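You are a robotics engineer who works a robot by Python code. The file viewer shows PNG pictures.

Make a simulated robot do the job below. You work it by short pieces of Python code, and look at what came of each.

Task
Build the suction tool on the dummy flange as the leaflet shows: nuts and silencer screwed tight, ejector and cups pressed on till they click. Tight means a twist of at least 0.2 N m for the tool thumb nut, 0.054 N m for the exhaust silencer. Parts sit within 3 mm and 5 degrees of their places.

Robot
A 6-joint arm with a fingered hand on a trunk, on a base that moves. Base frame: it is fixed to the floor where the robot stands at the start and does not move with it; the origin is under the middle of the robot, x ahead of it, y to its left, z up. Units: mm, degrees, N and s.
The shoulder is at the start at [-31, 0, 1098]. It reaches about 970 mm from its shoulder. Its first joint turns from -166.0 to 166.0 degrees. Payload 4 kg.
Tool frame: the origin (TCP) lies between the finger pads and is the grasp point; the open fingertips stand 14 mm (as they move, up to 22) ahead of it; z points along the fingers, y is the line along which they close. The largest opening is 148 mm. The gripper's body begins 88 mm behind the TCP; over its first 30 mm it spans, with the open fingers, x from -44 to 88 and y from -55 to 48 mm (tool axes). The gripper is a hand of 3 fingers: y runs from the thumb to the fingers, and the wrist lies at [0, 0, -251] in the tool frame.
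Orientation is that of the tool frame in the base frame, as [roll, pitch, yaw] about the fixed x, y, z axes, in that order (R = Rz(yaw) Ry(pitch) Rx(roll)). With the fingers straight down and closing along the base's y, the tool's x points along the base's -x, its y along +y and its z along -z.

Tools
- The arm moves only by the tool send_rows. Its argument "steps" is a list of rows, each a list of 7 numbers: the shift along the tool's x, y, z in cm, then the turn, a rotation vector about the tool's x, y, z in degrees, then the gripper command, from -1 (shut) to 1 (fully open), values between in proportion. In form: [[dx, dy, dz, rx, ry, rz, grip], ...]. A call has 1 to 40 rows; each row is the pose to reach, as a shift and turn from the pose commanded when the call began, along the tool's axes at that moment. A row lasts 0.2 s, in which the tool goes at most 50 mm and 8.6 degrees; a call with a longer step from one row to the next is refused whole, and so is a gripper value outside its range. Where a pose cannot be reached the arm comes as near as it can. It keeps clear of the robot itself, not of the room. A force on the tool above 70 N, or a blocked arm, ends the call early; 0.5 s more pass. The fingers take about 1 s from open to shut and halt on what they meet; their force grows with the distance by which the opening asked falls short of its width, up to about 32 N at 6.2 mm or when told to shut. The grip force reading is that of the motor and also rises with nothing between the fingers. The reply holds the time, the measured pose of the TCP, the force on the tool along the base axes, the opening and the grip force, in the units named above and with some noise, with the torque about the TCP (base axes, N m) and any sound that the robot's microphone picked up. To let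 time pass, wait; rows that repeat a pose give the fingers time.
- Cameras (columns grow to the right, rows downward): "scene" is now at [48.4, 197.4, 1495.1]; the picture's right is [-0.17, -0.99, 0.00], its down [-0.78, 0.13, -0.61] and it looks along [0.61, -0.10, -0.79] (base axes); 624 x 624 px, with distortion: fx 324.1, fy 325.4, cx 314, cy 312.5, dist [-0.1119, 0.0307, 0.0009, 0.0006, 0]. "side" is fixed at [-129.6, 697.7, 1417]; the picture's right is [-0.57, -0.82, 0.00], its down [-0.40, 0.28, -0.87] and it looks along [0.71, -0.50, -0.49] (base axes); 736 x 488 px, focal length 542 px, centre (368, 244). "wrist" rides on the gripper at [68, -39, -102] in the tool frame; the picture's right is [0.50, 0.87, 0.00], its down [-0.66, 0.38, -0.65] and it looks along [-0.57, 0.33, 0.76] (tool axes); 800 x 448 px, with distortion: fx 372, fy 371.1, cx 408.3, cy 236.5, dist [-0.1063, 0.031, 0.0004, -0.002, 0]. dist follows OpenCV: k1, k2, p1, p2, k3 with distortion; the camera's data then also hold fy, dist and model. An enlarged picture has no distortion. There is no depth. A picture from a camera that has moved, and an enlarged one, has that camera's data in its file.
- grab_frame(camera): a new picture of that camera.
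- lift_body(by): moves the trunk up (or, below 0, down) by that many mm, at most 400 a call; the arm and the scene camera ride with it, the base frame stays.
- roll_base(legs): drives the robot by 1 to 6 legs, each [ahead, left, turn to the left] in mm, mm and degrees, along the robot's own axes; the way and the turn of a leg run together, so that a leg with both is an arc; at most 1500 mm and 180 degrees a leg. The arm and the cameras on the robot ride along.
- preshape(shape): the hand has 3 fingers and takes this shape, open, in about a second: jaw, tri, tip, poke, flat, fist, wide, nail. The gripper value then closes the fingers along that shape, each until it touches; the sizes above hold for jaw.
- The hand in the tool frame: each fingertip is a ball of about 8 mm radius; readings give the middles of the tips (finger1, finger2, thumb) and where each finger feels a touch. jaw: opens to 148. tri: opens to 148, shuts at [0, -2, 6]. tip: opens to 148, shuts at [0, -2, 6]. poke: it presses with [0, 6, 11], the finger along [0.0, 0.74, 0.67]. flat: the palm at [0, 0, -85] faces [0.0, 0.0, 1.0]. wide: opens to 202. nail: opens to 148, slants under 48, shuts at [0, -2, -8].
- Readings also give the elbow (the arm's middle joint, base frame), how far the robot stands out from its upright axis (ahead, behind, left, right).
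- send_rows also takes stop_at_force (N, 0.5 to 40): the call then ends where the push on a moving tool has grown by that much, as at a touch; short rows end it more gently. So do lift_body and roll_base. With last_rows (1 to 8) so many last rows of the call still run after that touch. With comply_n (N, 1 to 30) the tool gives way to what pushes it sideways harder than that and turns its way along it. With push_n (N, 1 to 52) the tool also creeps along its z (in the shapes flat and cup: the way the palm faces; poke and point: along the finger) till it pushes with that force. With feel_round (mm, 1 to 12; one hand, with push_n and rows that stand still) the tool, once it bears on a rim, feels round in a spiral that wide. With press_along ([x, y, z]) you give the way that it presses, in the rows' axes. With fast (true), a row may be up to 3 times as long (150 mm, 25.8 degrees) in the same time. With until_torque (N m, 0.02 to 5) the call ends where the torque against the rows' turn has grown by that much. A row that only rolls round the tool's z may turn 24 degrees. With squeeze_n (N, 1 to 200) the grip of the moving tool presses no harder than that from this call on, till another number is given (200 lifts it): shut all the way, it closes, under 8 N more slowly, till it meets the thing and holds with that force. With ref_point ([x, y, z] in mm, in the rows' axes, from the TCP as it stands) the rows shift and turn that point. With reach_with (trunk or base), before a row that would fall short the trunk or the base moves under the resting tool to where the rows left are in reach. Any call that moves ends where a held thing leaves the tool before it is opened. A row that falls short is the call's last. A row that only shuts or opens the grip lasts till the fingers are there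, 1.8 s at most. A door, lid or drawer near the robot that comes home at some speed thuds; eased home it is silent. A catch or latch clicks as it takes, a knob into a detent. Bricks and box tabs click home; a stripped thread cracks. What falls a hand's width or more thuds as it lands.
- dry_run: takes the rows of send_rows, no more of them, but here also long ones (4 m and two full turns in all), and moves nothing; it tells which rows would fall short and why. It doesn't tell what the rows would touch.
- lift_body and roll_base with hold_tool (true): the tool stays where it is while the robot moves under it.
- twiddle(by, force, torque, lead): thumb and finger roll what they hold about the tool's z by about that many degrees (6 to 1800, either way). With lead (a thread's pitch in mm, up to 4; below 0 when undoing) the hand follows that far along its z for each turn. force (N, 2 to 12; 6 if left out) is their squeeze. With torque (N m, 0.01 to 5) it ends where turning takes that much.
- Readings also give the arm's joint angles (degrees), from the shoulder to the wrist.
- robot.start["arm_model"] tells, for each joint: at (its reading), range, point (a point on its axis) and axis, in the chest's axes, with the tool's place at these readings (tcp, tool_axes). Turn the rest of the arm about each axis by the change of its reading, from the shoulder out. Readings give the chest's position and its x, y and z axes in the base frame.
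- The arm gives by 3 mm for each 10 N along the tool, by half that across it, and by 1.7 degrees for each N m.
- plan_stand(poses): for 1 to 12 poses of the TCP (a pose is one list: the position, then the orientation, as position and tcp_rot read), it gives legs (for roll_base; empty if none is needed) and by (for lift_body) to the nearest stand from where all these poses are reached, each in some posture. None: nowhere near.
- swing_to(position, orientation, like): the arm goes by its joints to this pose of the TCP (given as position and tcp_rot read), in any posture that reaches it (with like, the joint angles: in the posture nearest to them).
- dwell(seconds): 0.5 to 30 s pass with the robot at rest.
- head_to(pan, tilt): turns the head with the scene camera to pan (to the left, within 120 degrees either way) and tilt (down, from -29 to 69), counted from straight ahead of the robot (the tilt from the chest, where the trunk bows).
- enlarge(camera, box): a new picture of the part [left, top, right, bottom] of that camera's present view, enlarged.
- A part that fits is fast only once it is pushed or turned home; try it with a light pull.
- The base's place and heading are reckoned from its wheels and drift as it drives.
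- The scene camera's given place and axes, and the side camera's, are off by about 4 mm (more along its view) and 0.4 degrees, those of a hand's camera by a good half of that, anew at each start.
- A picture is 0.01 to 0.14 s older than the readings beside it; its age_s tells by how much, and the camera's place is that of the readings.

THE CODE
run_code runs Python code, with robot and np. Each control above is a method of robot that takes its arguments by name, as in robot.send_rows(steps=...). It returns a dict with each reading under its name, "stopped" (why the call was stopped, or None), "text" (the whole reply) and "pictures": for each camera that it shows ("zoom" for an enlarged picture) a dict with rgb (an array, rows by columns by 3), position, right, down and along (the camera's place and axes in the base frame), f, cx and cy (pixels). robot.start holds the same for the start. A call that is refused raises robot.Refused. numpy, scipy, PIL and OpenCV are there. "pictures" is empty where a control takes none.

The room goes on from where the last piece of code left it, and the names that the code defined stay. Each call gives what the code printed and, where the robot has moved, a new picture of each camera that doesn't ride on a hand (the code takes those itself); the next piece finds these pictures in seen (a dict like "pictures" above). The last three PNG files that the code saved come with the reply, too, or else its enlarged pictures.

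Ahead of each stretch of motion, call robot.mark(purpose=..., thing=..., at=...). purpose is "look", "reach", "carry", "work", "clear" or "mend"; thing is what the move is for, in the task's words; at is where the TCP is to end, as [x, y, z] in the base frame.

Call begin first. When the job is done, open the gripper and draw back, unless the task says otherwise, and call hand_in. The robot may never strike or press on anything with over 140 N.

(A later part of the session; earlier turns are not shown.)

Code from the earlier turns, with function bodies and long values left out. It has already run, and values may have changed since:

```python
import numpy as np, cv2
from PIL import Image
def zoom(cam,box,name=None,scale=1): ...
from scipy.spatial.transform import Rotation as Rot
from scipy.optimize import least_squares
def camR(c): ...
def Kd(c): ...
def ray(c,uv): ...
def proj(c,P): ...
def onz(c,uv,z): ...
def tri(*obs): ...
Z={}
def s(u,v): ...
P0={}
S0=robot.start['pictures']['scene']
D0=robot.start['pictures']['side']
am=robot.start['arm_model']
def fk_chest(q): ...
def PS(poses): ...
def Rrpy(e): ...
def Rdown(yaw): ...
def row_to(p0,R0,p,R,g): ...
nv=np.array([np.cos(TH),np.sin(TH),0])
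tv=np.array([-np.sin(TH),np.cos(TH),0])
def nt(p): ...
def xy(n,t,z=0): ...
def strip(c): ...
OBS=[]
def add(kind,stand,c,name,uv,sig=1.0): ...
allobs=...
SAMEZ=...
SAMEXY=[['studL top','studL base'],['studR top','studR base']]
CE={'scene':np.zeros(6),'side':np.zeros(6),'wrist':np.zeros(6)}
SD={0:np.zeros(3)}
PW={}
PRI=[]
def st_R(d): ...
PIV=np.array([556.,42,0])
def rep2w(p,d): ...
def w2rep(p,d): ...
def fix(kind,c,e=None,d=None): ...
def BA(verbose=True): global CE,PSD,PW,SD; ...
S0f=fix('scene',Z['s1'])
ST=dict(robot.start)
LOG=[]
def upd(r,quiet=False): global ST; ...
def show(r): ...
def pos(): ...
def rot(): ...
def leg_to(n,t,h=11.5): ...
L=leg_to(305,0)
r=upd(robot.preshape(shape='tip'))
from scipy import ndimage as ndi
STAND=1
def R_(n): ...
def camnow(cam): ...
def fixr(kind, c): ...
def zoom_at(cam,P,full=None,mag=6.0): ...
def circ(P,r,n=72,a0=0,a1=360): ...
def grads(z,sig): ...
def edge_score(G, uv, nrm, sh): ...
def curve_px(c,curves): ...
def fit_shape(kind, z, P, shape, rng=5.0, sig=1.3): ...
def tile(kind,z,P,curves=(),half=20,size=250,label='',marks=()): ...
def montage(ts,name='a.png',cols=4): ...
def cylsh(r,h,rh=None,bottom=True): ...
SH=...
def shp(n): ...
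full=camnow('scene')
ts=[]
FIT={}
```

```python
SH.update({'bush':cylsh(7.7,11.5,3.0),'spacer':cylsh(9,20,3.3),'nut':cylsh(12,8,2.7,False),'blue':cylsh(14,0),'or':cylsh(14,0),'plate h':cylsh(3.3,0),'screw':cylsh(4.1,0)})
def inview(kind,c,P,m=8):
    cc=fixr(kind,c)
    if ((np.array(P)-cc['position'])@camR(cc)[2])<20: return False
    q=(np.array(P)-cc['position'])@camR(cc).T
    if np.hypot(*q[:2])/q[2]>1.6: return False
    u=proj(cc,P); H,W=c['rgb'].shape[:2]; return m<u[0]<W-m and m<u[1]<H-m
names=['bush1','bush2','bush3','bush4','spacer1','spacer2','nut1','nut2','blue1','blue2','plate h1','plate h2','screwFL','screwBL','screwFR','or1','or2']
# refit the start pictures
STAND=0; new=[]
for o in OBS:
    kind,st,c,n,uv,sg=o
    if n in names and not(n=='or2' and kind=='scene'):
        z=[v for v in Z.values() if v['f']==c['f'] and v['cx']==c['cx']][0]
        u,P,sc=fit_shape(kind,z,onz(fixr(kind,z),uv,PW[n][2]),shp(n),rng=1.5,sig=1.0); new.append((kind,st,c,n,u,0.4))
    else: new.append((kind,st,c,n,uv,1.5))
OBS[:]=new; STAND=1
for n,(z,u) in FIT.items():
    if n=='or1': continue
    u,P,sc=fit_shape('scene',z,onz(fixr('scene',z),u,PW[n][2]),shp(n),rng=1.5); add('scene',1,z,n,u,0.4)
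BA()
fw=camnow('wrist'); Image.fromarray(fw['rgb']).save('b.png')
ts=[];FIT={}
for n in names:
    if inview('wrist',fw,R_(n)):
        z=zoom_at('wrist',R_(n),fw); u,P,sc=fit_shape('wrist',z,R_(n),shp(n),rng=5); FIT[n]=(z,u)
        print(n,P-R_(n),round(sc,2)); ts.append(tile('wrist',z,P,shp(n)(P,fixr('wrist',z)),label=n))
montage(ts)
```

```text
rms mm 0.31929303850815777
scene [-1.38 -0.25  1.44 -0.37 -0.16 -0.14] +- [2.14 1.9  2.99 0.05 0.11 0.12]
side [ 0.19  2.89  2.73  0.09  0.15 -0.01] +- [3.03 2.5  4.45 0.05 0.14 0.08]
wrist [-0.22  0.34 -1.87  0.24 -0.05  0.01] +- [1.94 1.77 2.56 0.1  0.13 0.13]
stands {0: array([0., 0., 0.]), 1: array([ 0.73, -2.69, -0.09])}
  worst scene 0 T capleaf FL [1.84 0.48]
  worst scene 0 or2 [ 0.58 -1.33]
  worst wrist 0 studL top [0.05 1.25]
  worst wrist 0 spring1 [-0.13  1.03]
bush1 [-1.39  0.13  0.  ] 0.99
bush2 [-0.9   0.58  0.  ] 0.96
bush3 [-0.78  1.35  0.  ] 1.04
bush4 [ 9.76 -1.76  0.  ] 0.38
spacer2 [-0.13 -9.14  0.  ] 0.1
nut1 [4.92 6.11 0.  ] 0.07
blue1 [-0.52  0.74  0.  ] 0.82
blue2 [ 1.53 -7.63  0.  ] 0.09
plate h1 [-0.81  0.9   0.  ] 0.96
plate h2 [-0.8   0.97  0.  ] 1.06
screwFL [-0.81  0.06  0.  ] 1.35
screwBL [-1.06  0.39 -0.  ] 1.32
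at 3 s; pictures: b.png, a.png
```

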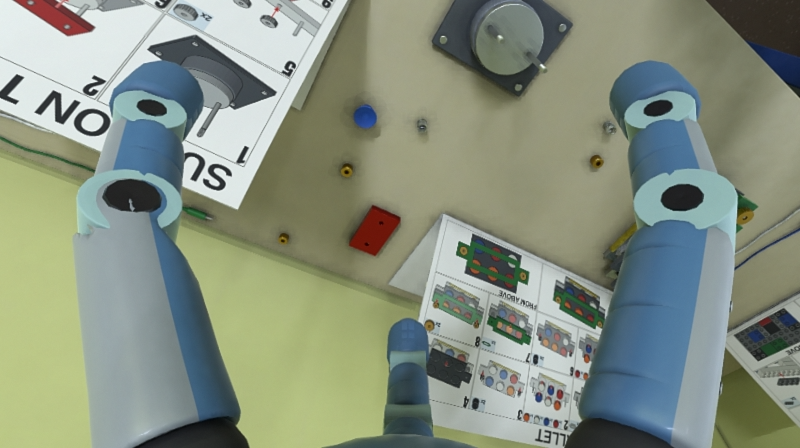

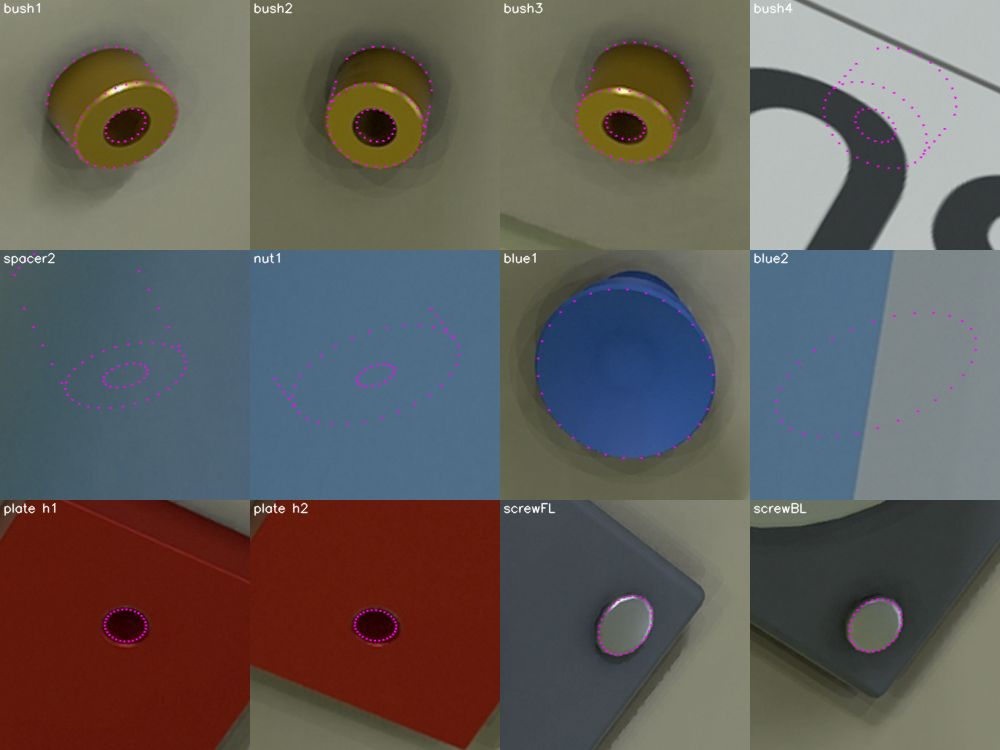

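```python
for n in ['bush1','bush2','bush3','blue1','plate h1','plate h2','screwFL','screwBL']: add('wrist',1,FIT[n][0],n,FIT[n][1],0.4)
BA()
for k in ['T base FL','plate h1','plate h2','plate NL','plate NR','plate FR','studL top','studR top','studL base','bush3','silencer']: print(k,R_(k),nt(R_(k)),PSD[k])
fs=camnow('scene'); fd=camnow('side')
for k,(a,b) in {'suction TL':((379,191),(432,125)),'suction TR':((503,170),(536,92)),'cap TL':((107,202),(84,184)),'cap TR':((260,167),(275,129)),'cap FR':((282,266),(326,253))}.items():
    P,e=tri((fix('scene',S0),a),(fix('side',D0),b)); P0[k]=P; print(k,nt(P),e)
mid=(R_('studL top')+R_('studR base'))/2
ts=[]
for kind,f in(('scene',fs),('wrist',fw),('side',fd)):
    z=zoom_at(kind,mid,f); Z['fl_'+kind]=z
    ts.append(tile(kind,z,mid,[circ(R_(k),3,24) for k in('studL top','studR top','studL base','studR base')],half=55,size=600))
montage(ts,cols=3)
```

```text
rms mm 0.33384917094563193
scene [-1.45  0.05  0.9  -0.36 -0.14 -0.2 ] +- [2.08 1.82 2.93 0.05 0.1  0.12]
side [ 0.36  2.31  2.75  0.09  0.12 -0.07] +- [3.05 2.38 4.4  0.05 0.14 0.08]
wrist [-0.24  0.28 -1.89  0.3  -0.18 -0.07] +- [1.93 1.75 2.5  0.05 0.12 0.12]
stands {0: array([0., 0., 0.]), 1: array([ 0.49, -2.99, -0.11])}
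  worst scene 0 T capleaf FL [1.95 0.42]
  worst scene 0 or2 [ 0.81 -1.34]
  worst wrist 0 studL top [0.29 1.03]
  worst scene 0 silencer [-0.42 -0.95]
T base FL [505.11  91.68 783.42] [513.25 -10.86 783.42] [2.77 2.4  3.46]
plate h1 [871.51 109.79 793.67] [875.9  -66.16 793.67] [4.05 2.91 3.28]
plate h2 [922.22 120.19 793.68] [927.67 -66.09 793.68] [4.29 3.03 3.29]
plate NL [848.22 130.69 793.66] [857.25 -41.04 793.66] [4.11 3.   3.3 ]
plate NR [858.13  82.9  793.65] [857.43 -89.84 793.65] [4.16 2.96 3.3 ]
plate FR [943.82  99.8  793.67] [944.77 -90.37 793.67] [4.54 3.13 3.3 ]
studL top [561.65  64.94 885.73] [563.32 -48.33 885.73] [2.79 2.31 2.97]
studR top [572.7   14.47 885.72] [564.08 -99.99 885.72] [2.85 2.28 2.97]
studL base [561.63  64.96 827.2 ] [563.31 -48.32 827.2 ] [2.79 2.31 3.19]
bush3 [1008.08   11.86  793.62] [ 990.2  -189.36  793.62] [4.76 3.1  3.29]
silencer [819.02 644.82 805.53] [931.14 468.58 805.53] [4.54 4.6  3.57]
suction TL [ 726.36 -244.   1046.48] [0.91, 0.91]
suction TR [ 684.45 -624.56 1060.99] [3.23, 3.23]
cap TL [ 955.46  425.96 1046.26] [0.09, 0.09]
cap TR [ 969.83    6.31 1042.2 ] [0.64, 0.64]
cap FR [817.     7.76 786.83] [0.13, 0.13]
at 3 s; pictures: a.png
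```

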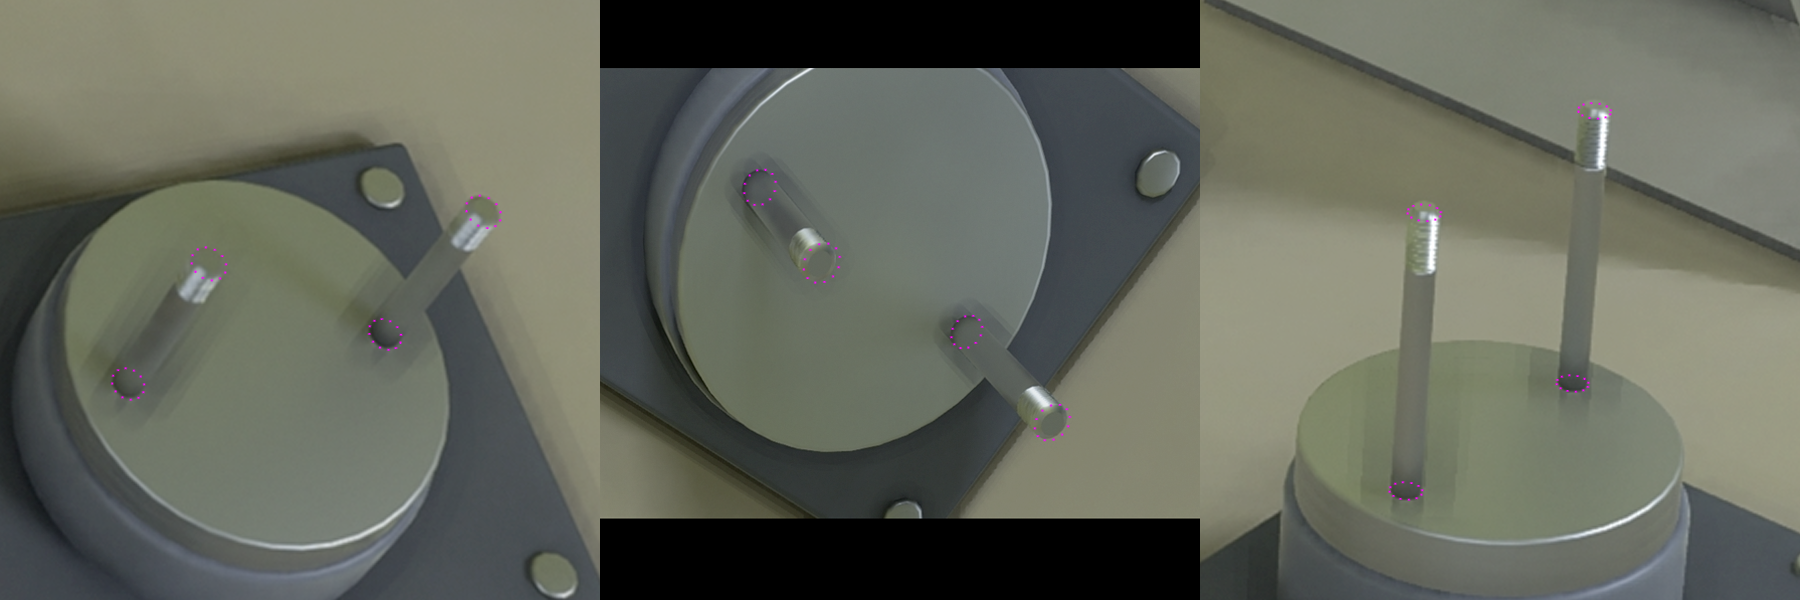

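```python
from scipy.interpolate import PchipInterpolator, CubicSpline
from scipy.spatial.transform import Slerp
GRIP=1.0
def g_of(gap): return float(np.clip(gap/148*2-1,-1,1))
def make_path(wps,vmax=45.,wmax=8.0,p0=None,R0=None,g0=None,ease=True,rnd=40,nmin=2):
    # wps: list of (pos,R or None,grip or None); corners are rounded; returns list of (p,R,g)
    P=[pos() if p0 is None else np.array(p0,float)];Rs=[rot() if R0 is None else R0];G=[GRIP if g0 is None else g0]
    for w in wps:
        P.append(np.array(w[0],float)); Rs.append(w[1] if len(w)>1 and w[1] is not None else Rs[-1]); G.append(w[2] if len(w)>2 and w[2] is not None else G[-1])
    P=np.array(P); RR=Rot.from_matrix(np.array(Rs))
    d=np.linalg.norm(np.diff(P,axis=0),axis=1); a=np.degrees((RR[:-1].inv()*RR[1:]).magnitude())
    cost=np.maximum(np.maximum(d/vmax,a/wmax),1e-3); S=np.r_[0,np.cumsum(cost)]; sl=Slerp(S,RR)
    def lin(s): return np.array([np.interp(s,S,P[:,k]) for k in range(3)])
    def at(s):
        for i in range(1,len(P)-1):
            h0=min(cost[i-1]*.5,rnd/max(d[i-1],1e-6)*cost[i-1]); h1=min(cost[i]*.5,rnd/max(d[i],1e-6)*cost[i])
            if S[i]-h0<s<S[i]+h1:
                u=(s-S[i]+h0)/(h0+h1); return (1-u)**2*lin(S[i]-h0)+2*u*(1-u)*P[i]+u*u*lin(S[i]+h1)
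        return lin(s)
    T=S[-1]; n=max(nmin,int(np.ceil(T+(1.6 if ease else 0))))
    while True:
        w=np.ones(n)
        if ease and n>=4: w[0]=.5;w[-1]=.3;w[-2]=.7
        ss=np.cumsum(w)/w.sum()*T; ss[-1]=T
        out=[(at(s),sl(min(s,T)).as_matrix(),float(np.interp(s,S,G))) for s in ss]
        pp=np.array([P[0]]+[o[0] for o in out]); r2=Rot.from_matrix(np.array([Rs[0]]+[o[1] for o in out]))
        if np.linalg.norm(np.diff(pp,axis=0),axis=1).max()<min(49,vmax*1.1) and np.degrees((r2[:-1].inv()*r2[1:]).magnitude()).max()<min(8.5,wmax*1.1): return out
        n+=1
def rows_of(path,p0=None,R0=None):
    p0=pos() if p0 is None else p0; R0=rot() if R0 is None else R0
    return [row_to(p0,R0,p,R,g) for p,R,g in path]
def chestT(): return np.array(ST['chest position'],float),np.array(ST['chest axes'],float).T
def ik(p,R,q0,ch=None):
    c,A=ch or chestT(); pc=A.T@(np.array(p)-c); Rc=A.T@R; idx=[0,1,3,4,5,6]
    def f(x):
        q=np.zeros(7);q[idx]=x; a,b,_=fk_chest(q); return np.r_[a-pc,300*Rot.from_matrix(b.T@Rc).as_rotvec()]
    lo=np.array(am['range'])[idx]; s_=least_squares(f,np.clip(np.array(q0)[idx],lo[:,0]+.01,lo[:,1]-.01),bounds=(lo[:,0],lo[:,1]),xtol=1e-5,ftol=1e-6)
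    q=np.zeros(7);q[idx]=s_.x; return q,np.linalg.norm(s_.fun),fk_chest(q)[2]@A.T+c
def quad_pts(a,b,c,d,st=8):
    a,b,c,d=[xy(*v) for v in(a,b,c,d)]; nu=int(np.linalg.norm(b-a)/st)+2; nw=int(np.linalg.norm(d-a)/st)+2
    return np.array([(1-w)*((1-u)*a+u*b)+w*((1-u)*d+u*c) for u in np.linspace(0,1,nu) for w in np.linspace(0,1,nw)])
from scipy.spatial import cKDTree
OB={'capleaf':cKDTree(quad_pts((811,428,782),(817,9,782),(968,8,1045),(957,428,1045))),
    'sucleaf':cKDTree(quad_pts((580,-237,782),(570,-660,782),(718,-660,1048),(726,-239,1048))),
    'pallet':cKDTree(np.concatenate([quad_pts((560,305,z),(560,425,z),(790,425,z),(790,305,z)) for z in(790,810,830,850,865)]))}
WALL=1028.
def hand_spheres(g):
    r=8+74*(g+1)/2; S=[]
    for a in(30,150,270):
        e=np.array([np.cos(np.radians(a)),np.sin(np.radians(a)),0])
        S+= [(e*r+[0,0,8],10),(e*max(r*.9,r*.55+22)+[0,0,-25],13),(e*(r*.45+32)+[0,0,-55],14),(e*38+[0,0,-88],14)]
    S+=[(np.array([0,0,z]),q) for z,q in((-110,50),(-135,46),(-160,38),(-185,40),(-215,45),(-251,50))]
    S+=[(np.array([68,-39,-108.]),22),(np.array([45,-26,-130.]),18)]
    return S
def clearance(path,ch=None,q0=None,verbose=True):
    q=np.array(ST['joint angles'] if q0 is None else q0,float); best={}; err=0; qs=[]
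    for i,(p,R,g) in enumerate(path):
        q,e,pts=ik(p,R,q,ch); err=max(err,e); qs.append(q)
        C=[(p+R@c,r,'hand%d'%k) for k,(c,r) in enumerate(hand_spheres(g))]+[(pts[5]+(pts[4]-pts[5])*u,50,'fore') for u in np.linspace(0,1,7)]+[(pts[4]+(pts[3]-pts[4])*u,62,'elb') for u in(.5,1)]+[(pts[1]+(pts[3]-pts[1])*u,70,'upper') for u in(.5,.75)]
        X=rep2w(np.array([c[0] for c in C]),SD[STAND]-SD[1]); rr=np.array([c[1] for c in C])
        for k,t in list(OB.items())+[('wall',None)]:
            dd=(t.query(X)[0] if t else WALL-X@nv)-rr; j=dd.argmin()
            if dd[j]<best.get(k,(1e9,))[0]: best[k]=(round(float(dd[j]),1),C[j][2],i)
    if verbose: print('rows',len(path),'ik err',round(err,1),'q end',q.round(0),{k:v for k,v in best.items() if v[0]<60})
    return best,err,qs
def go(wps,check=True,hold=0,quiet=False,dry=False,vmax=45.,wmax=8.0,ease=True,rnd=40,nmin=2,**kw):
    global GRIP
    path=make_path(wps,vmax,wmax,ease=ease,rnd=rnd,nmin=nmin); path+= [path[-1]]*hold
    if check or dry:
        b,e,_=clearance(path); t=robot.dry_run(steps=rows_of(path[:40]))['text'].split('\n')[0]
        if dry or 'every row' not in t: print(t)
        if dry: return
        assert 'every row' in t
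    assert len(path)<=40,len(path)
    r=robot.send_rows(steps=rows_of(path),**kw); GRIP=path[-1][2]; return upd(r,quiet)
pc=(R_('plate h1')+R_('plate h2'))/2; print(nt(pc))
tgt=pc+tv*11.3; tgt[2]=862
W=[(xy(730,-85,1075),Rdown(191.5),g_of(120)),(xy(880,-60,935),None,g_of(104)),(tgt,)]
go(W,dry=True)
z=zoom('side',[400,0,540,125],'a.png',1.3)
```

```text
[901.79 -66.13 793.68]
rows 12 ik err 0.0 q end [  5.  45.   0.  72.   1.  54. -96.] {'capleaf': (16.6, 'hand12', 11)}
every row is in reach
at 3 s; pictures: scene, side, a.png
```

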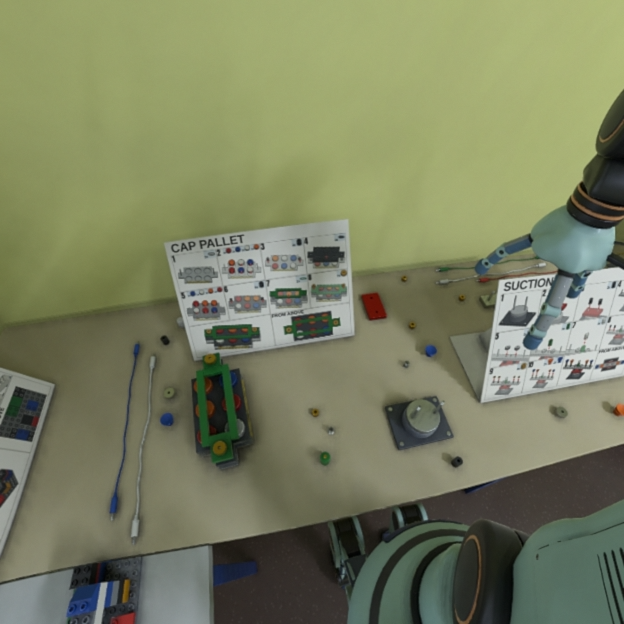

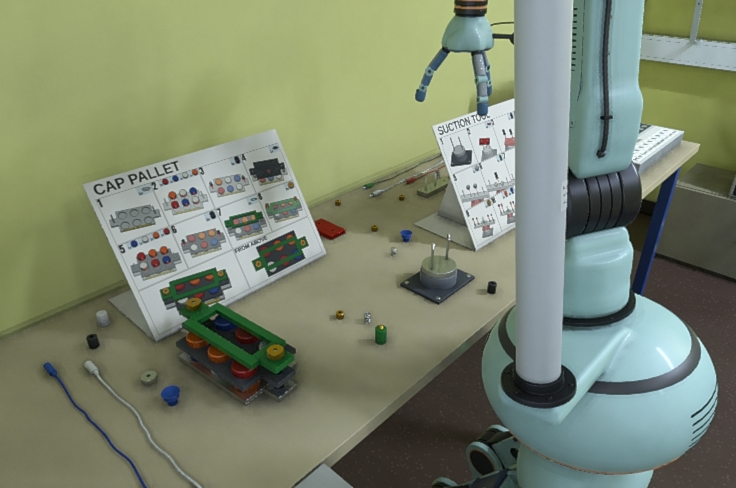

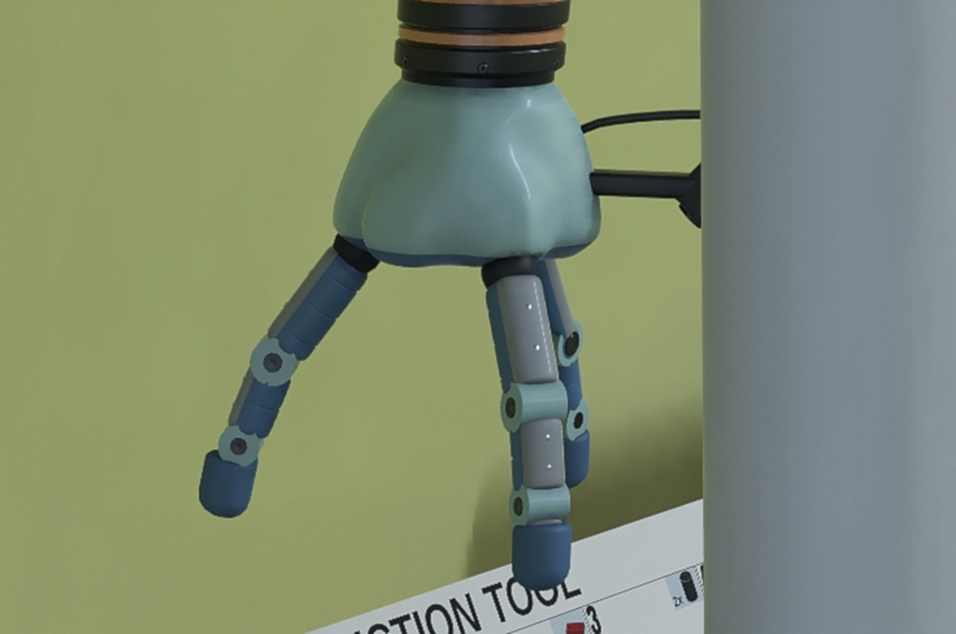

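```python
robot.mark(purpose='reach',thing='red adapter plate',at=[float(tgt[0]),float(tgt[1]),800.])
r=go(W); print(tgt, r['fingertips'], r['joint angles'],r['chest position'],r['robot x, y, heading'])
fw=camnow('wrist'); Image.fromarray(fw['rgb']).save('b.png')
ts=[];FIT={}
for n in ['plate h1','plate h2','bush3','bush2']:
    if inview('wrist',fw,R_(n)):
        z=zoom_at('wrist',R_(n),fw,mag=3); u,P,sc=fit_shape('wrist',z,R_(n),shp(n),rng=7); FIT[n]=(z,u)
        print(n,P-R_(n),round(sc,2)); ts.append(tile('wrist',z,P,shp(n)(P,fixr('wrist',z)),label=n,half=12))
montage(ts)
```

```text
rows 12 ik err 0.0 q end [  5.  45.   0.  72.   1.  54. -96.] {'capleaf': (16.6, 'hand12', 11)}
t 6.3 pos [892.8, 125.1, 860.4] rot [179.9, 0.1, -168.4] F [-0.6, 0.1, 0.2] M [-0.01, 0.0, 0.03] gap 102.2 gF 0.1  
   | joints allow a turn about the tool's z of: [260.0, -70.0]
[894.61 126.06 862.  ] [[52.3, 30.3, 6.0], [-52.4, 29.7, 6.7], [0.2, -60.0, 6.0]] [5.2, 44.9, 0.0, 73.2, 1.0, 53.1, -95.7] [243.4, 49.9, 1103.3] [301.7, 61.4, 11.5]
plate h1 [ 1.1  -0.37  0.  ] 0.92
plate h2 [ 0.86 -0.11  0.  ] 0.85
bush3 [-1.3   1.81  0.  ] 0.92
at 6 s; pictures: scene, side, b.png, a.png
```

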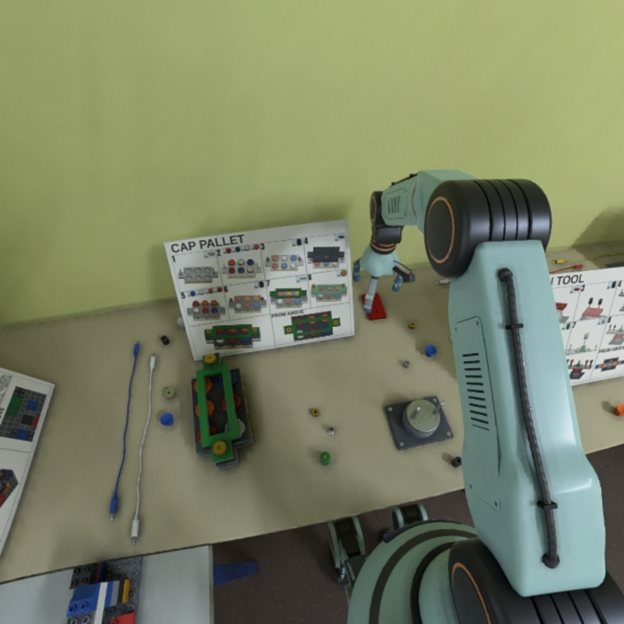

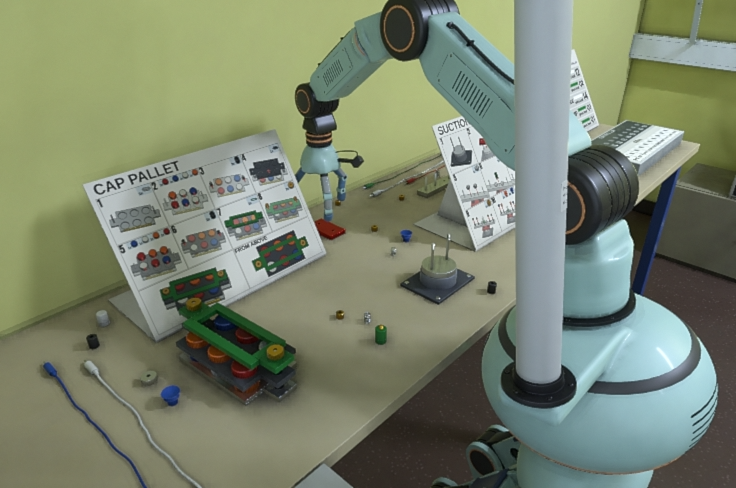

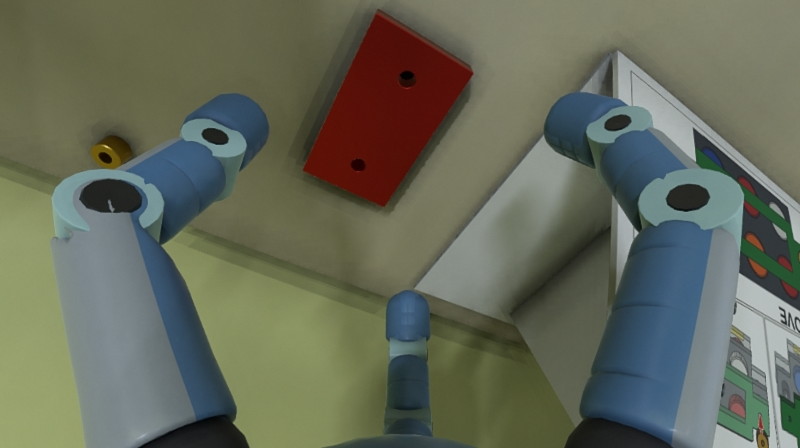

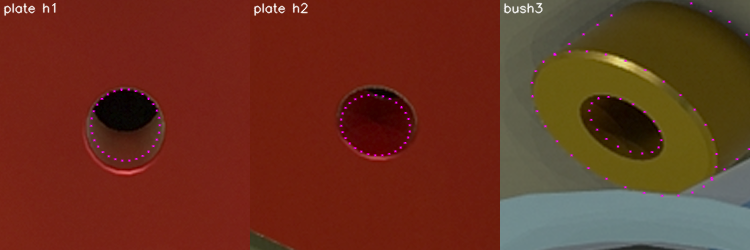

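```python
SH['plate h']=cylsh(3.95,0)
for n in ['plate h1','plate h2']:
    z=FIT[n][0]; u,P,sc=fit_shape('wrist',z,R_(n),shp(n),rng=3); add('wrist',1,z,n,u,1.0); print(P-R_(n))
add('wrist',1,FIT['bush3'][0],'bush3',FIT['bush3'][1],3.0)
BA()
h1,h2=R_('plate h1'),R_('plate h2'); pc=(h1+h2)/2; ang=np.degrees(np.arctan2(*(h2-h1)[1::-1])); print(pc,ang,np.linalg.norm(h2-h1),R_('T base FL'),PSD['plate h1'])
Rg=Rdown(180+ang); tgt=pc+Rg[:,1]*11.3
zt=R_('T base FL')[2]
r=go([(np.r_[tgt[:2],zt+14+7],Rg)],vmax=22)
print(tgt)
r=go([(np.r_[tgt[:2],zt+14-5],Rg)],vmax=1.2,ease=False,check=False,stop_at_force=3)
print(r['text'])
```

```text
[1.71 0.04 0.  ]
[ 0.82 -0.07  0.  ]
rms mm 0.33639915944492704
scene [-2.57  0.27 -0.83 -0.38 -0.18 -0.24] +- [1.97 1.81 2.52 0.04 0.06 0.07]
side [-2.34  3.65 -1.18  0.08  0.08 -0.09] +- [2.39 2.12 2.42 0.05 0.08 0.05]
wrist [-1.33 -0.1  -2.51  0.25 -0.1  -0.09] +- [1.86 1.71 2.54 0.04 0.03 0.09]
stands {0: array([0., 0., 0.]), 1: array([ 2.61, -2.64, -0.11])}
  worst scene 0 T capleaf FL [1.95 0.44]
  worst scene 0 or2 [ 0.66 -1.37]
  worst wrist 0 studL top [0.29 1.02]
  worst scene 0 silencer [-0.42 -0.96]
[899.8  114.33 790.11] 11.535109925068722 52.08387208904308 [505.14  91.28 779.88] [2.17 1.96 2.34]
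rows 5 ik err 0.0 q end [  5.  52.   0.  71.   1.  49. -96.] {'capleaf': (14.4, 'hand12', 2), 'wall': (58.4, 'hand6', 4)}
t 7.5 pos [897.9, 125.5, 803.0] rot [179.9, 0.1, -168.4] F [0.7, -0.2, -0.4] M [-0.01, 0.04, 0.02] gap 102.2 gF 0.0  
   | joints allow a turn about the tool's z of: [260.0, -70.0]
[897.54 125.4  790.11]
t 9.8 pos [898.3, 125.2, 794.7] rot [179.9, 0.1, -168.4] F [-0.5, 0.3, -0.1] M [0.0, 0.0, 0.0] gap 102.2 gF 0.1 STOP stopped in row 9: the force on the tool changed by as much as was asked; the commanded pose now lies on the row's line, as far along as the tool got
   | touch: [-, [-53.7, 32.4, 15.5], -]
   | joints allow a turn about the tool's z of: [260.0, -70.0]
   | stopped in row 9: the force on the tool changed by as much as was asked; the commanded pose now lies on the row's line, as far along as the tool got
time_s: 9.8
position: [898.3, 125.2, 794.7]
tcp_rot: [179.9, 0.1, -168.4]
ft_force: [-0.5, 0.3, -0.1]
moment: [0.0, 0.0, 0.0]
finger_gap: 102.2
finger_force: 0.1
shape: tip
fingertips: [[52.3, 30.3, 6.0], [-52.4, 29.7, 6.7], [0.2, -60.0, 6.0]]
touch: [-, [-53.7, 32.4, 15.5], -]
joint angles: [5.2, 52.0, 0.0, 70.9, 1.1, 48.2, -95.9]
elbow: [617.1, 95.3, 1244.9]
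joints allow a turn about the tool's z of: [260.0, -70.0]
trunk travel left (down, up): [-250.0, 67.0]
robot x, y, heading: [301.7, 61.4, 11.5]
stands out: [670.0, 293.0, 346.0, 260.0]
chest position: [243.4, 49.9, 1103.2]
chest axes: [[0.968, 0.1981, -0.1541], [-0.2005, 0.9797, 0.0], [0.151, 0.0309, 0.9881]]
head pan, tilt: [-9.6, 52.1]
stopped in row 9: the force on the tool changed by as much as was asked; the commanded pose now lies on the row's line, as far along as the tool got
at 10 s; pictures: scene, side
```

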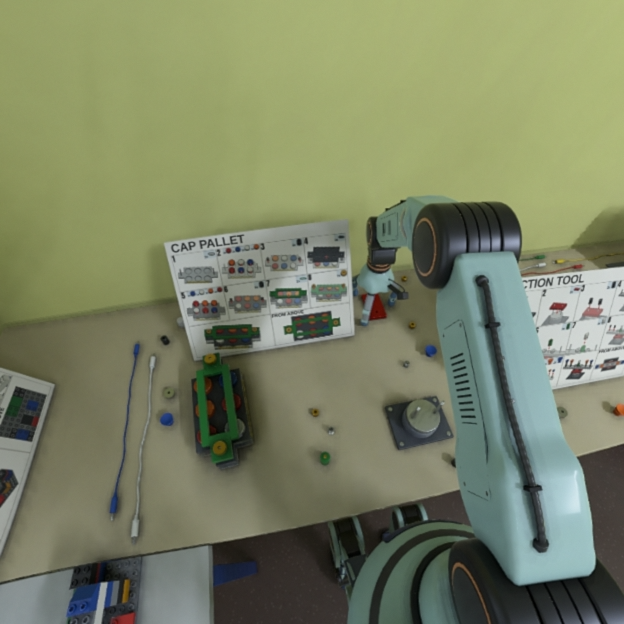

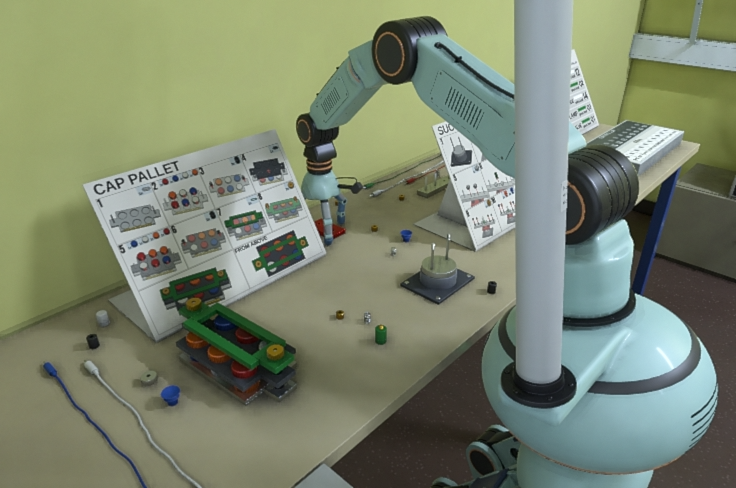

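```python
ZT=780.0
PRI.append(('T base FL',1,np.array([0,0,ZT]),np.array([1e4,1e4,0.3])))
def grip(g,sq=None,quiet=False,n=1,dz=0.,**kw):
    global GRIP
    if sq is not None: kw['squeeze_n']=sq
    r=robot.send_rows(steps=[[0,0,dz/10,0,0,0,float(g)]]*n,**kw); GRIP=g; return upd(r,quiet)
r=grip(-1,sq=14); print(r['fingertips'])
fw=camnow('wrist'); Image.fromarray(fw['rgb']).save('b.png')
```

```text
t 11.9 pos [896.0, 125.7, 796.0] rot [179.9, 0.1, -168.4] F [0.0, 0.1, 0.2] M [-0.04, -0.02, -0.01] gap 67.8 gF 13.9  
   | mean force: [-0.23, 0.08, 0.92]
   | touch: [[33.3, 14.8, 6.6], [-34.9, 13.9, 5.8], [0.1, -37.0, 5.9]]
   | joints allow a turn about the tool's z of: [260.0, -70.0]
[[34.2, 20.6, 6.4], [-34.7, 20.1, 6.0], [0.2, -43.2, 6.1]]
at 12 s; pictures: scene, side, b.png
```

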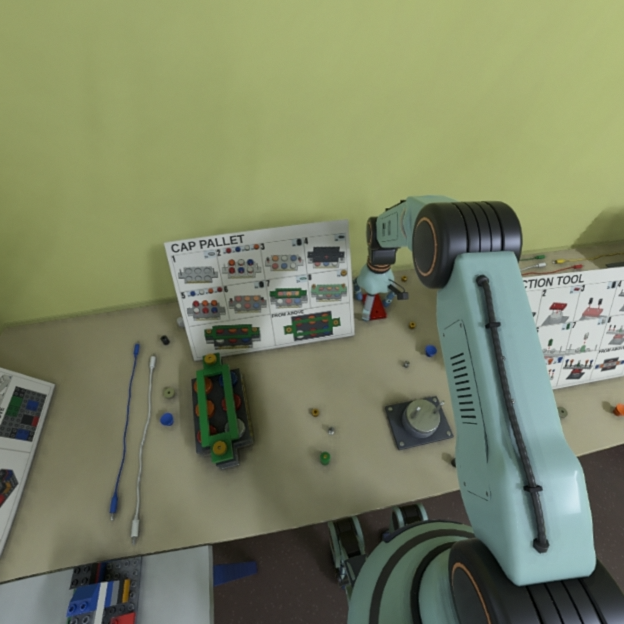

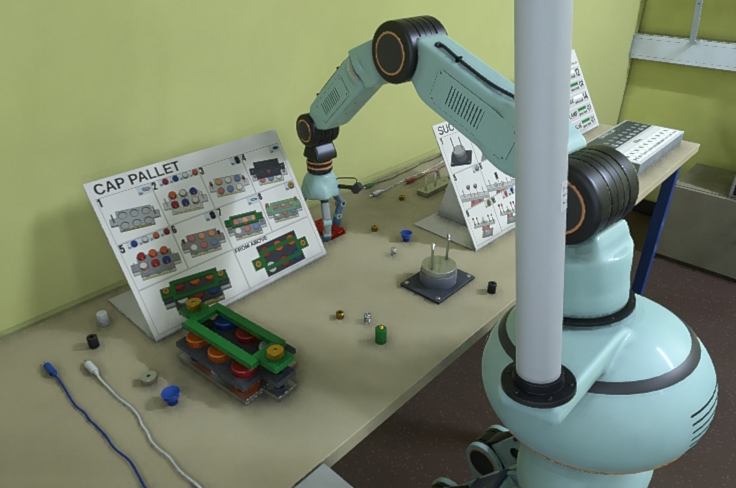

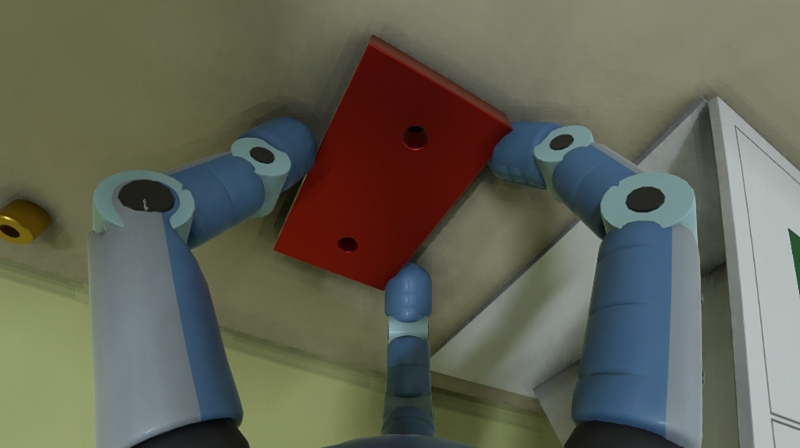

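```python
cams=[o[2] for o in OBS if o[0]=='wrist']
samples=[(Z['w1'],[297.6,-175.3,1141.7],[-180.0,0.1,180.0]),(Z['fl_wrist'],[631.4,-50.7,1142.7],[179.9,0.1,-168.4]),(FIT['plate h1'][0],[892.8,125.1,860.4],[179.9,0.1,-168.4]),(fw,[896.0,125.7,796.0],[179.9,0.1,-168.4])]
np.set_printoptions(precision=4)
for c,p,e in samples:
    R=Rrpy(e); print(R.T@(c['position']-p),(camR(c)@R).ravel())
np.set_printoptions(precision=2)
print(fw['position'])
r=robot.grab_frame(camera='wrist'); print(r['pictures']['wrist']['position'],r['taken'])
```

```text
[  67.62    -38.8    -103.2182] [ 0.4991  0.8666 -0.0001 -0.657   0.3783 -0.6521 -0.565   0.3255  0.7582]
[  69.1684  -38.2634 -101.8878] [ 0.5001  0.8659  0.0003 -0.6567  0.3795 -0.6517 -0.5644  0.3258  0.7585]
[  68.2831  -37.426  -101.0848] [ 0.4989  0.8666 -0.0013 -0.6582  0.378  -0.6511 -0.5637  0.3257  0.759 ]
[  67.1734  -38.9813 -100.8856] [ 0.5001  0.866  -0.0003 -0.6564  0.3789 -0.6524 -0.5648  0.3265  0.7579]
[837.9  73.8 896.7]
[837.9  73.8 896.7]
at 12 s; pictures: none, as the robot has not moved
```

```python
el=np.radians(40.69); Rc_=np.array([[.5,np.sqrt(3)/2,0],[0,0,0],[-np.sin(el)*np.sqrt(3)/2,np.sin(el)*.5,np.cos(el)]]); Rc_[1]=np.cross(Rc_[2],Rc_[0]); OFF=np.array([67.9,-39.2,-102.])
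def tool_of(c):
    R=camR(c).T@Rc_; return np.array(c['position'],float)-R@OFF,R
def sync():
    global FW,TP,TR
    FW=camnow('wrist'); TP,TR=tool_of(FW); return FW
def pos(): return TP.copy()
def rot(): return TR.copy()
def upd(r,quiet=False):
    for k,v in r.items():
        if k!='pictures': ST[k]=v
    LOG.append(r['text']); sync()
    if not quiet: show(r)
    return r
def show(r):
    e=Rot.from_matrix(TR).as_euler('xyz',degrees=True)
    print('t',r.get('time_s'),'TCP',TP,'rot',e,'F',r.get('ft_force'),'M',r.get('moment'),'gap',r.get('finger_gap'),'gF',r.get('finger_force'))
    known=('time_s','position','tcp_rot','ft_force','moment','finger_gap','finger_force','shape','fingertips','joint','elbow','trunk travel','robot x','stands out','chest ','head pan')
    for l in r['text'].split('\n'):
        if not l.startswith(known): print('   |',l)
sync(); print(TP)
BA()
def in_tool(P): return TR.T@(np.array(P)-TP)
def from_tool(p): return TP+TR@np.array(p,float)
def wfit(P,shape,rng=3,mag=3,half=12,label='',kind='wrist',full=None,sig=1.3):
    z=zoom_at(kind,P,FW if kind=='wrist' else full,mag=mag); u,Q,sc=fit_shape(kind,z,P,shape,rng=rng,sig=sig)
    return dict(z=z,u=u,P=Q,sc=sc,tile=tile(kind,z,Q,shape(Q,fixr(kind,z)),label=label,half=half))
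HT=[];ts=[]
for n in ['plate h1','plate h2']:
    f=wfit(R_(n),shp(n),label=n); HT.append(in_tool(f['P'])); print(n,f['P']-R_(n),HT[-1],f['sc']); ts.append(f['tile'])
sL,sR=R_('studL top'),R_('studR top'); fc=(sL+sR)/2; print(sL,sR,nt(fc))
robot.mark(purpose='carry',thing='red adapter plate',at=[float(fc[0]+11),float(fc[1]+2),840.])
p=pos(); n0=nt(fc)
W=[(p+[0,0,14],),(xy(890,-60,860),),(xy(800,-72,915),Rdown(165)),(xy(n0[0]+11+72,n0[1],932),Rdown(101.5))]
go([W[0]],vmax=7,ease=False,check=False,quiet=True)
r=go(W[1:]); print(r['fingertips'])
Image.fromarray(FW['rgb']).save('b.png')
for n,h in zip(['plate h1','plate h2'],HT):
    f=wfit(from_tool(h),shp(n),label=n); print(n,in_tool(f['P']),f['sc']); ts.append(f['tile'])
montage(ts)
```

```text
[896.69 126.13 794.93]
rms mm 0.33633038722066483
scene [-2.55  0.24 -0.91 -0.38 -0.18 -0.24] +- [1.94 1.66 1.79 0.04 0.06 0.07]
side [-2.31  3.58 -1.23  0.08  0.08 -0.09] +- [2.3  1.47 2.19 0.05 0.08 0.05]
wrist [-1.32 -0.07 -2.6   0.25 -0.1  -0.09] +- [1.85 1.54 1.73 0.03 0.03 0.09]
stands {0: array([0., 0., 0.]), 1: array([ 2.6 , -2.63, -0.11])}
  worst scene 0 T capleaf FL [1.93 0.44]
  worst scene 0 or2 [ 0.66 -1.37]
  worst wrist 0 studL top [0.29 1.02]
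  worst scene 0 silencer [-0.42 -0.96]
plate h1 [ 1.14 -0.31  0.  ] [ 24.36 -12.71   4.65] 1.087513421339086
plate h2 [1.31 0.14 0.  ] [-27.99 -12.36   4.74] 1.0718761226017068
[561.98  64.32 883.04] [573.07  13.49 883.02] [563.89 -75.02 883.03]
rows 15 ik err 0.0 q end [ 12.   9.   0. 128.   3.  35. -15.] {'capleaf': (15.3, 'hand12', 0)}
t 16.5 TCP [649.9   56.24 934.1 ] rot [-179.84    0.01  101.42] F [-0.4, 1.1, -1.4] M [0.0, -0.03, 0.0] gap 59.5 gF 14.3
   | touch: [[21.5, 11.1, 4.1], [-21.1, 11.4, 2.9], [0.2, -39.3, 5.5]]
[[22.2, 16.7, 3.4], [-22.2, 16.0, 2.7], [0.1, -43.4, 6.0]]
plate h1 [ 24.12 -14.72   4.65] 1.281478056502786
plate h2 [-29.03 -14.84   4.75] 1.2223504096053526
at 16 s; pictures: scene, side, b.png, a.png
```

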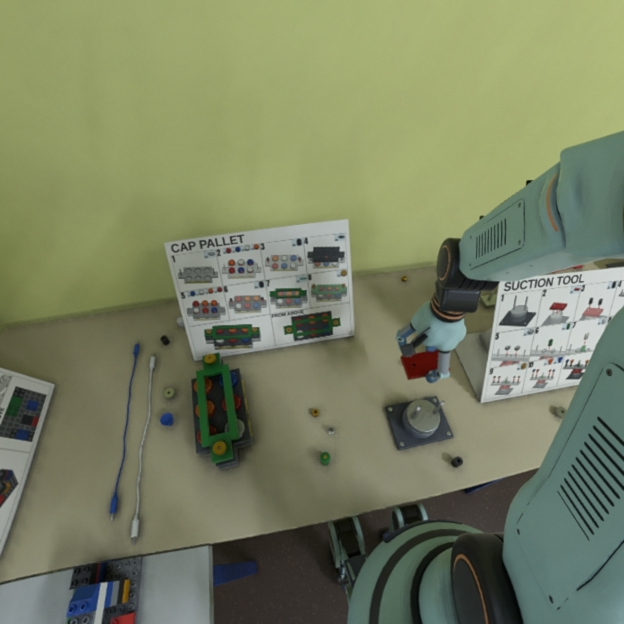

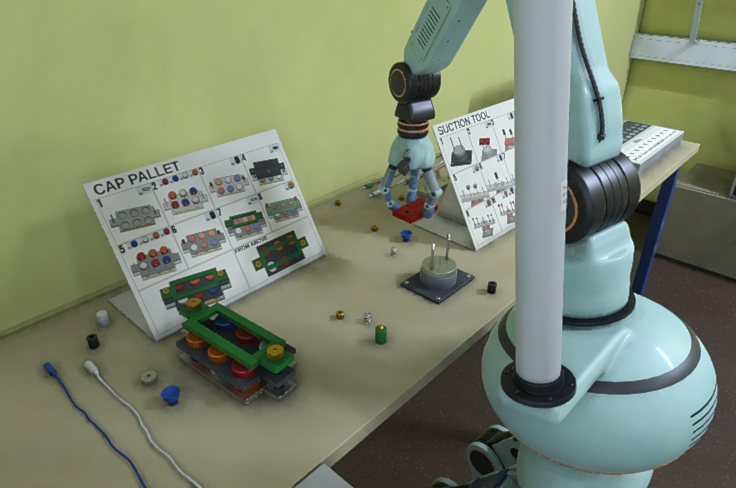

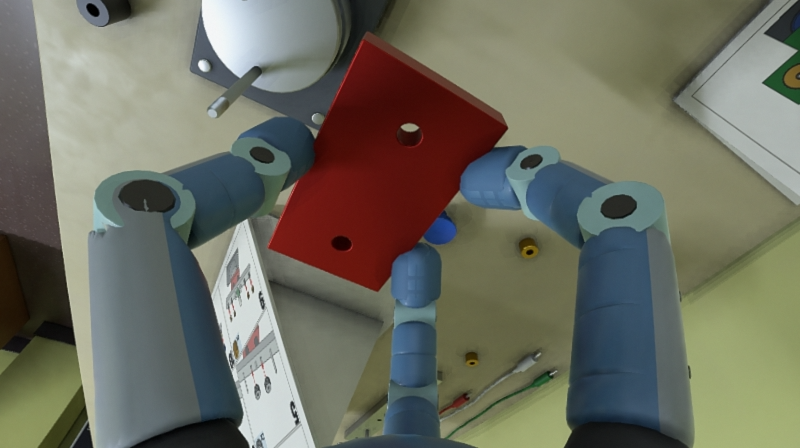

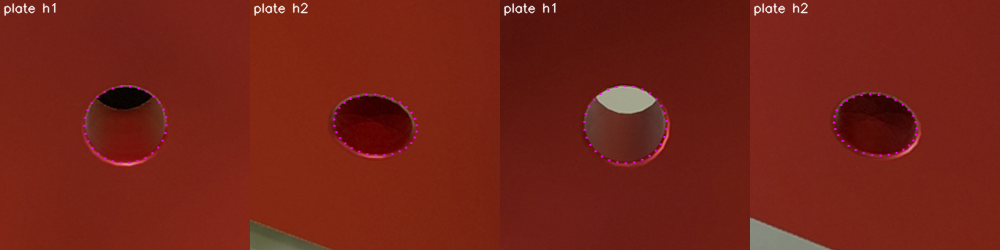

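```python
zp=zoom('wrist',[230,15,550,310],'a.png',1.5)
fs=camnow('scene');fd=camnow('side'); c=from_tool([0,-13,5])
zs=zoom_at('scene',c,fs); zd=zoom_at('side',c,fd)
def rectsh(c,R,a,b,n=20):
    cs=[c+R@np.array([sx*a,sy*b,0]) for sx,sy in((1,1),(1,-1),(-1,-1),(-1,1))]
    return [np.linspace(cs[i],cs[(i+1)%4],n) for i in range(4)]
c=from_tool([-2.4,-14.8,4.7]); cur=rectsh(c,TR,44,24.5)+[circ(c+TR@[s_*26,0,0],4,20) for s_ in(1,-1)]
montage([tile('scene',zs,c,cur,half=60,size=600),tile('side',zd,c,cur,half=60,size=600),tile('wrist',zp,c,cur,half=60,size=600)],'b.png',cols=3)
```

```text
at 16 s; pictures: a.png, b.png
```

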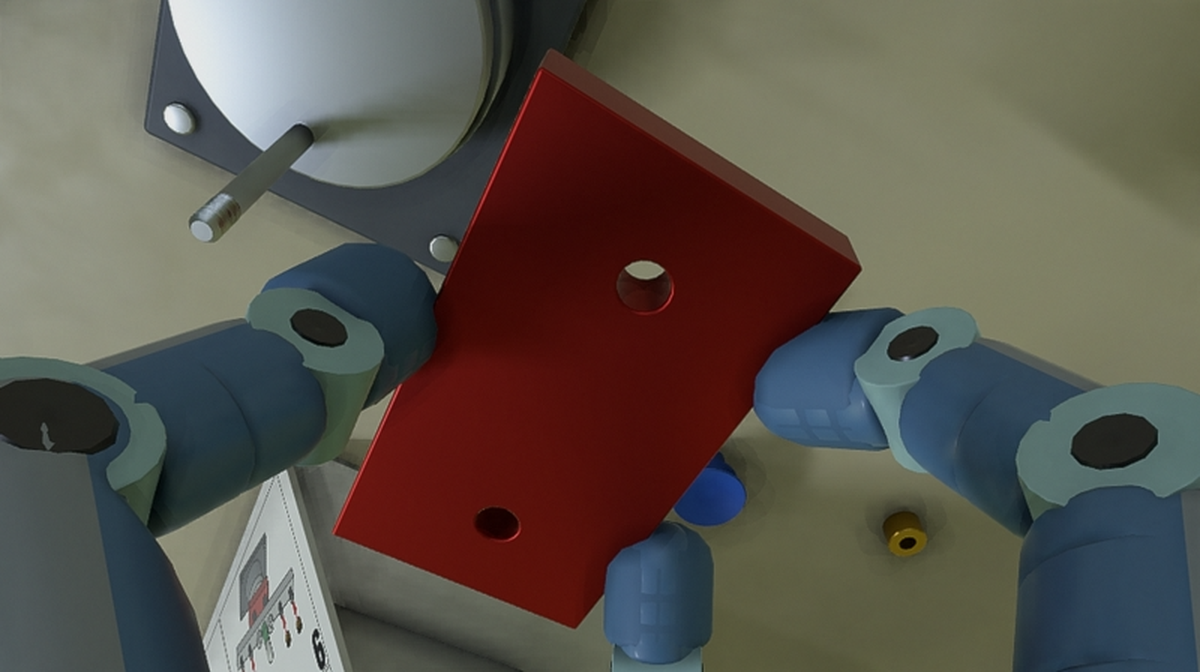

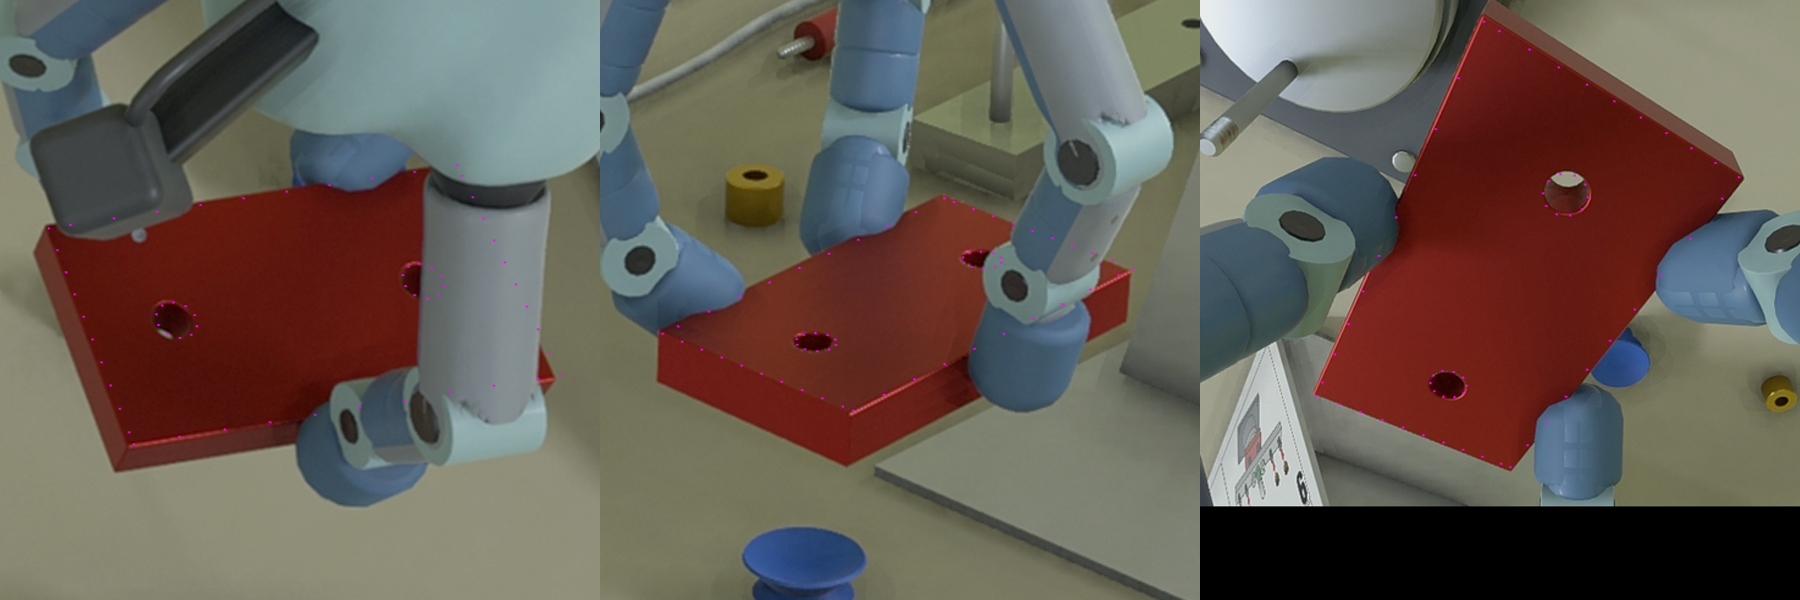

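```python
def studsh(r,h,rt):
    def f(P,c):
        d=np.array(c['position'])-P; a=np.degrees(np.arctan2(d[1],d[0])); cs=[circ(P,rt,30),circ(P-[0,0,r-rt],r,12,a+100,a+260),circ(P-[0,0,h],r,14,a-75,a+75)]
        w=np.degrees(np.arccos(min(1,r/max(r+.01,np.hypot(d[0],d[1])))))
        for sg in(-1,1):
            e=np.radians(a+sg*w); cs.append(np.array([P+[r*np.cos(e),r*np.sin(e),-t] for t in np.linspace(1.5,.95*h,24)]))
        return cs
    return f
SH['stud']=studsh(3,58.6,2.2); SH['screwBR']=SH['screw']
ts=[];F={}
for n in ['studR top','screwFR','spacer1','bush2','bush4']:
    F[n]=wfit(R_(n),shp(n),rng=5,mag=4,label=n); print(n,F[n]['P']-R_(n),F[n]['sc']); ts.append(F[n]['tile'])
G_={}
for kind in('scene','wrist','side'):
    for n in('studL top','studR top'):
        z=Z['fl_'+kind]; u,Q,sc=fit_shape(kind,z,R_(n),shp(n),rng=2); G_[kind,n]=(z,u); print(kind,n,Q-R_(n),sc); ts.append(tile(kind,z,Q,shp(n)(Q,fixr(kind,z)),label=kind+n,half=12))
montage(ts)
```

```text
studR top [-0.43 -1.33  0.  ] 0.7925335304461585
screwFR [-0.13 -0.3   0.  ] 1.3838124589755028
spacer1 [-0.51 -1.01  0.  ] 0.7878792106087036
bush2 [0.75 0.84 0.  ] 0.9331589420909452
bush4 [1.58 0.85 0.  ] 1.0807733095446874
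scene studL top [0.18 0.01 0.  ] 0.5003202382913066
scene studR top [ 0.39 -0.07  0.  ] 0.691316532328883
wrist studL top [ 0.01 -0.08  0.  ] 0.5325699096646456
wrist studR top [ 0.18 -0.33  0.  ] 0.44596249832011464
side studL top [-0.93  0.8   0.  ] 0.7678190300268299
side studR top [-0.63  0.58  0.  ] 0.8130118571319856
at 16 s; pictures: a.png
```

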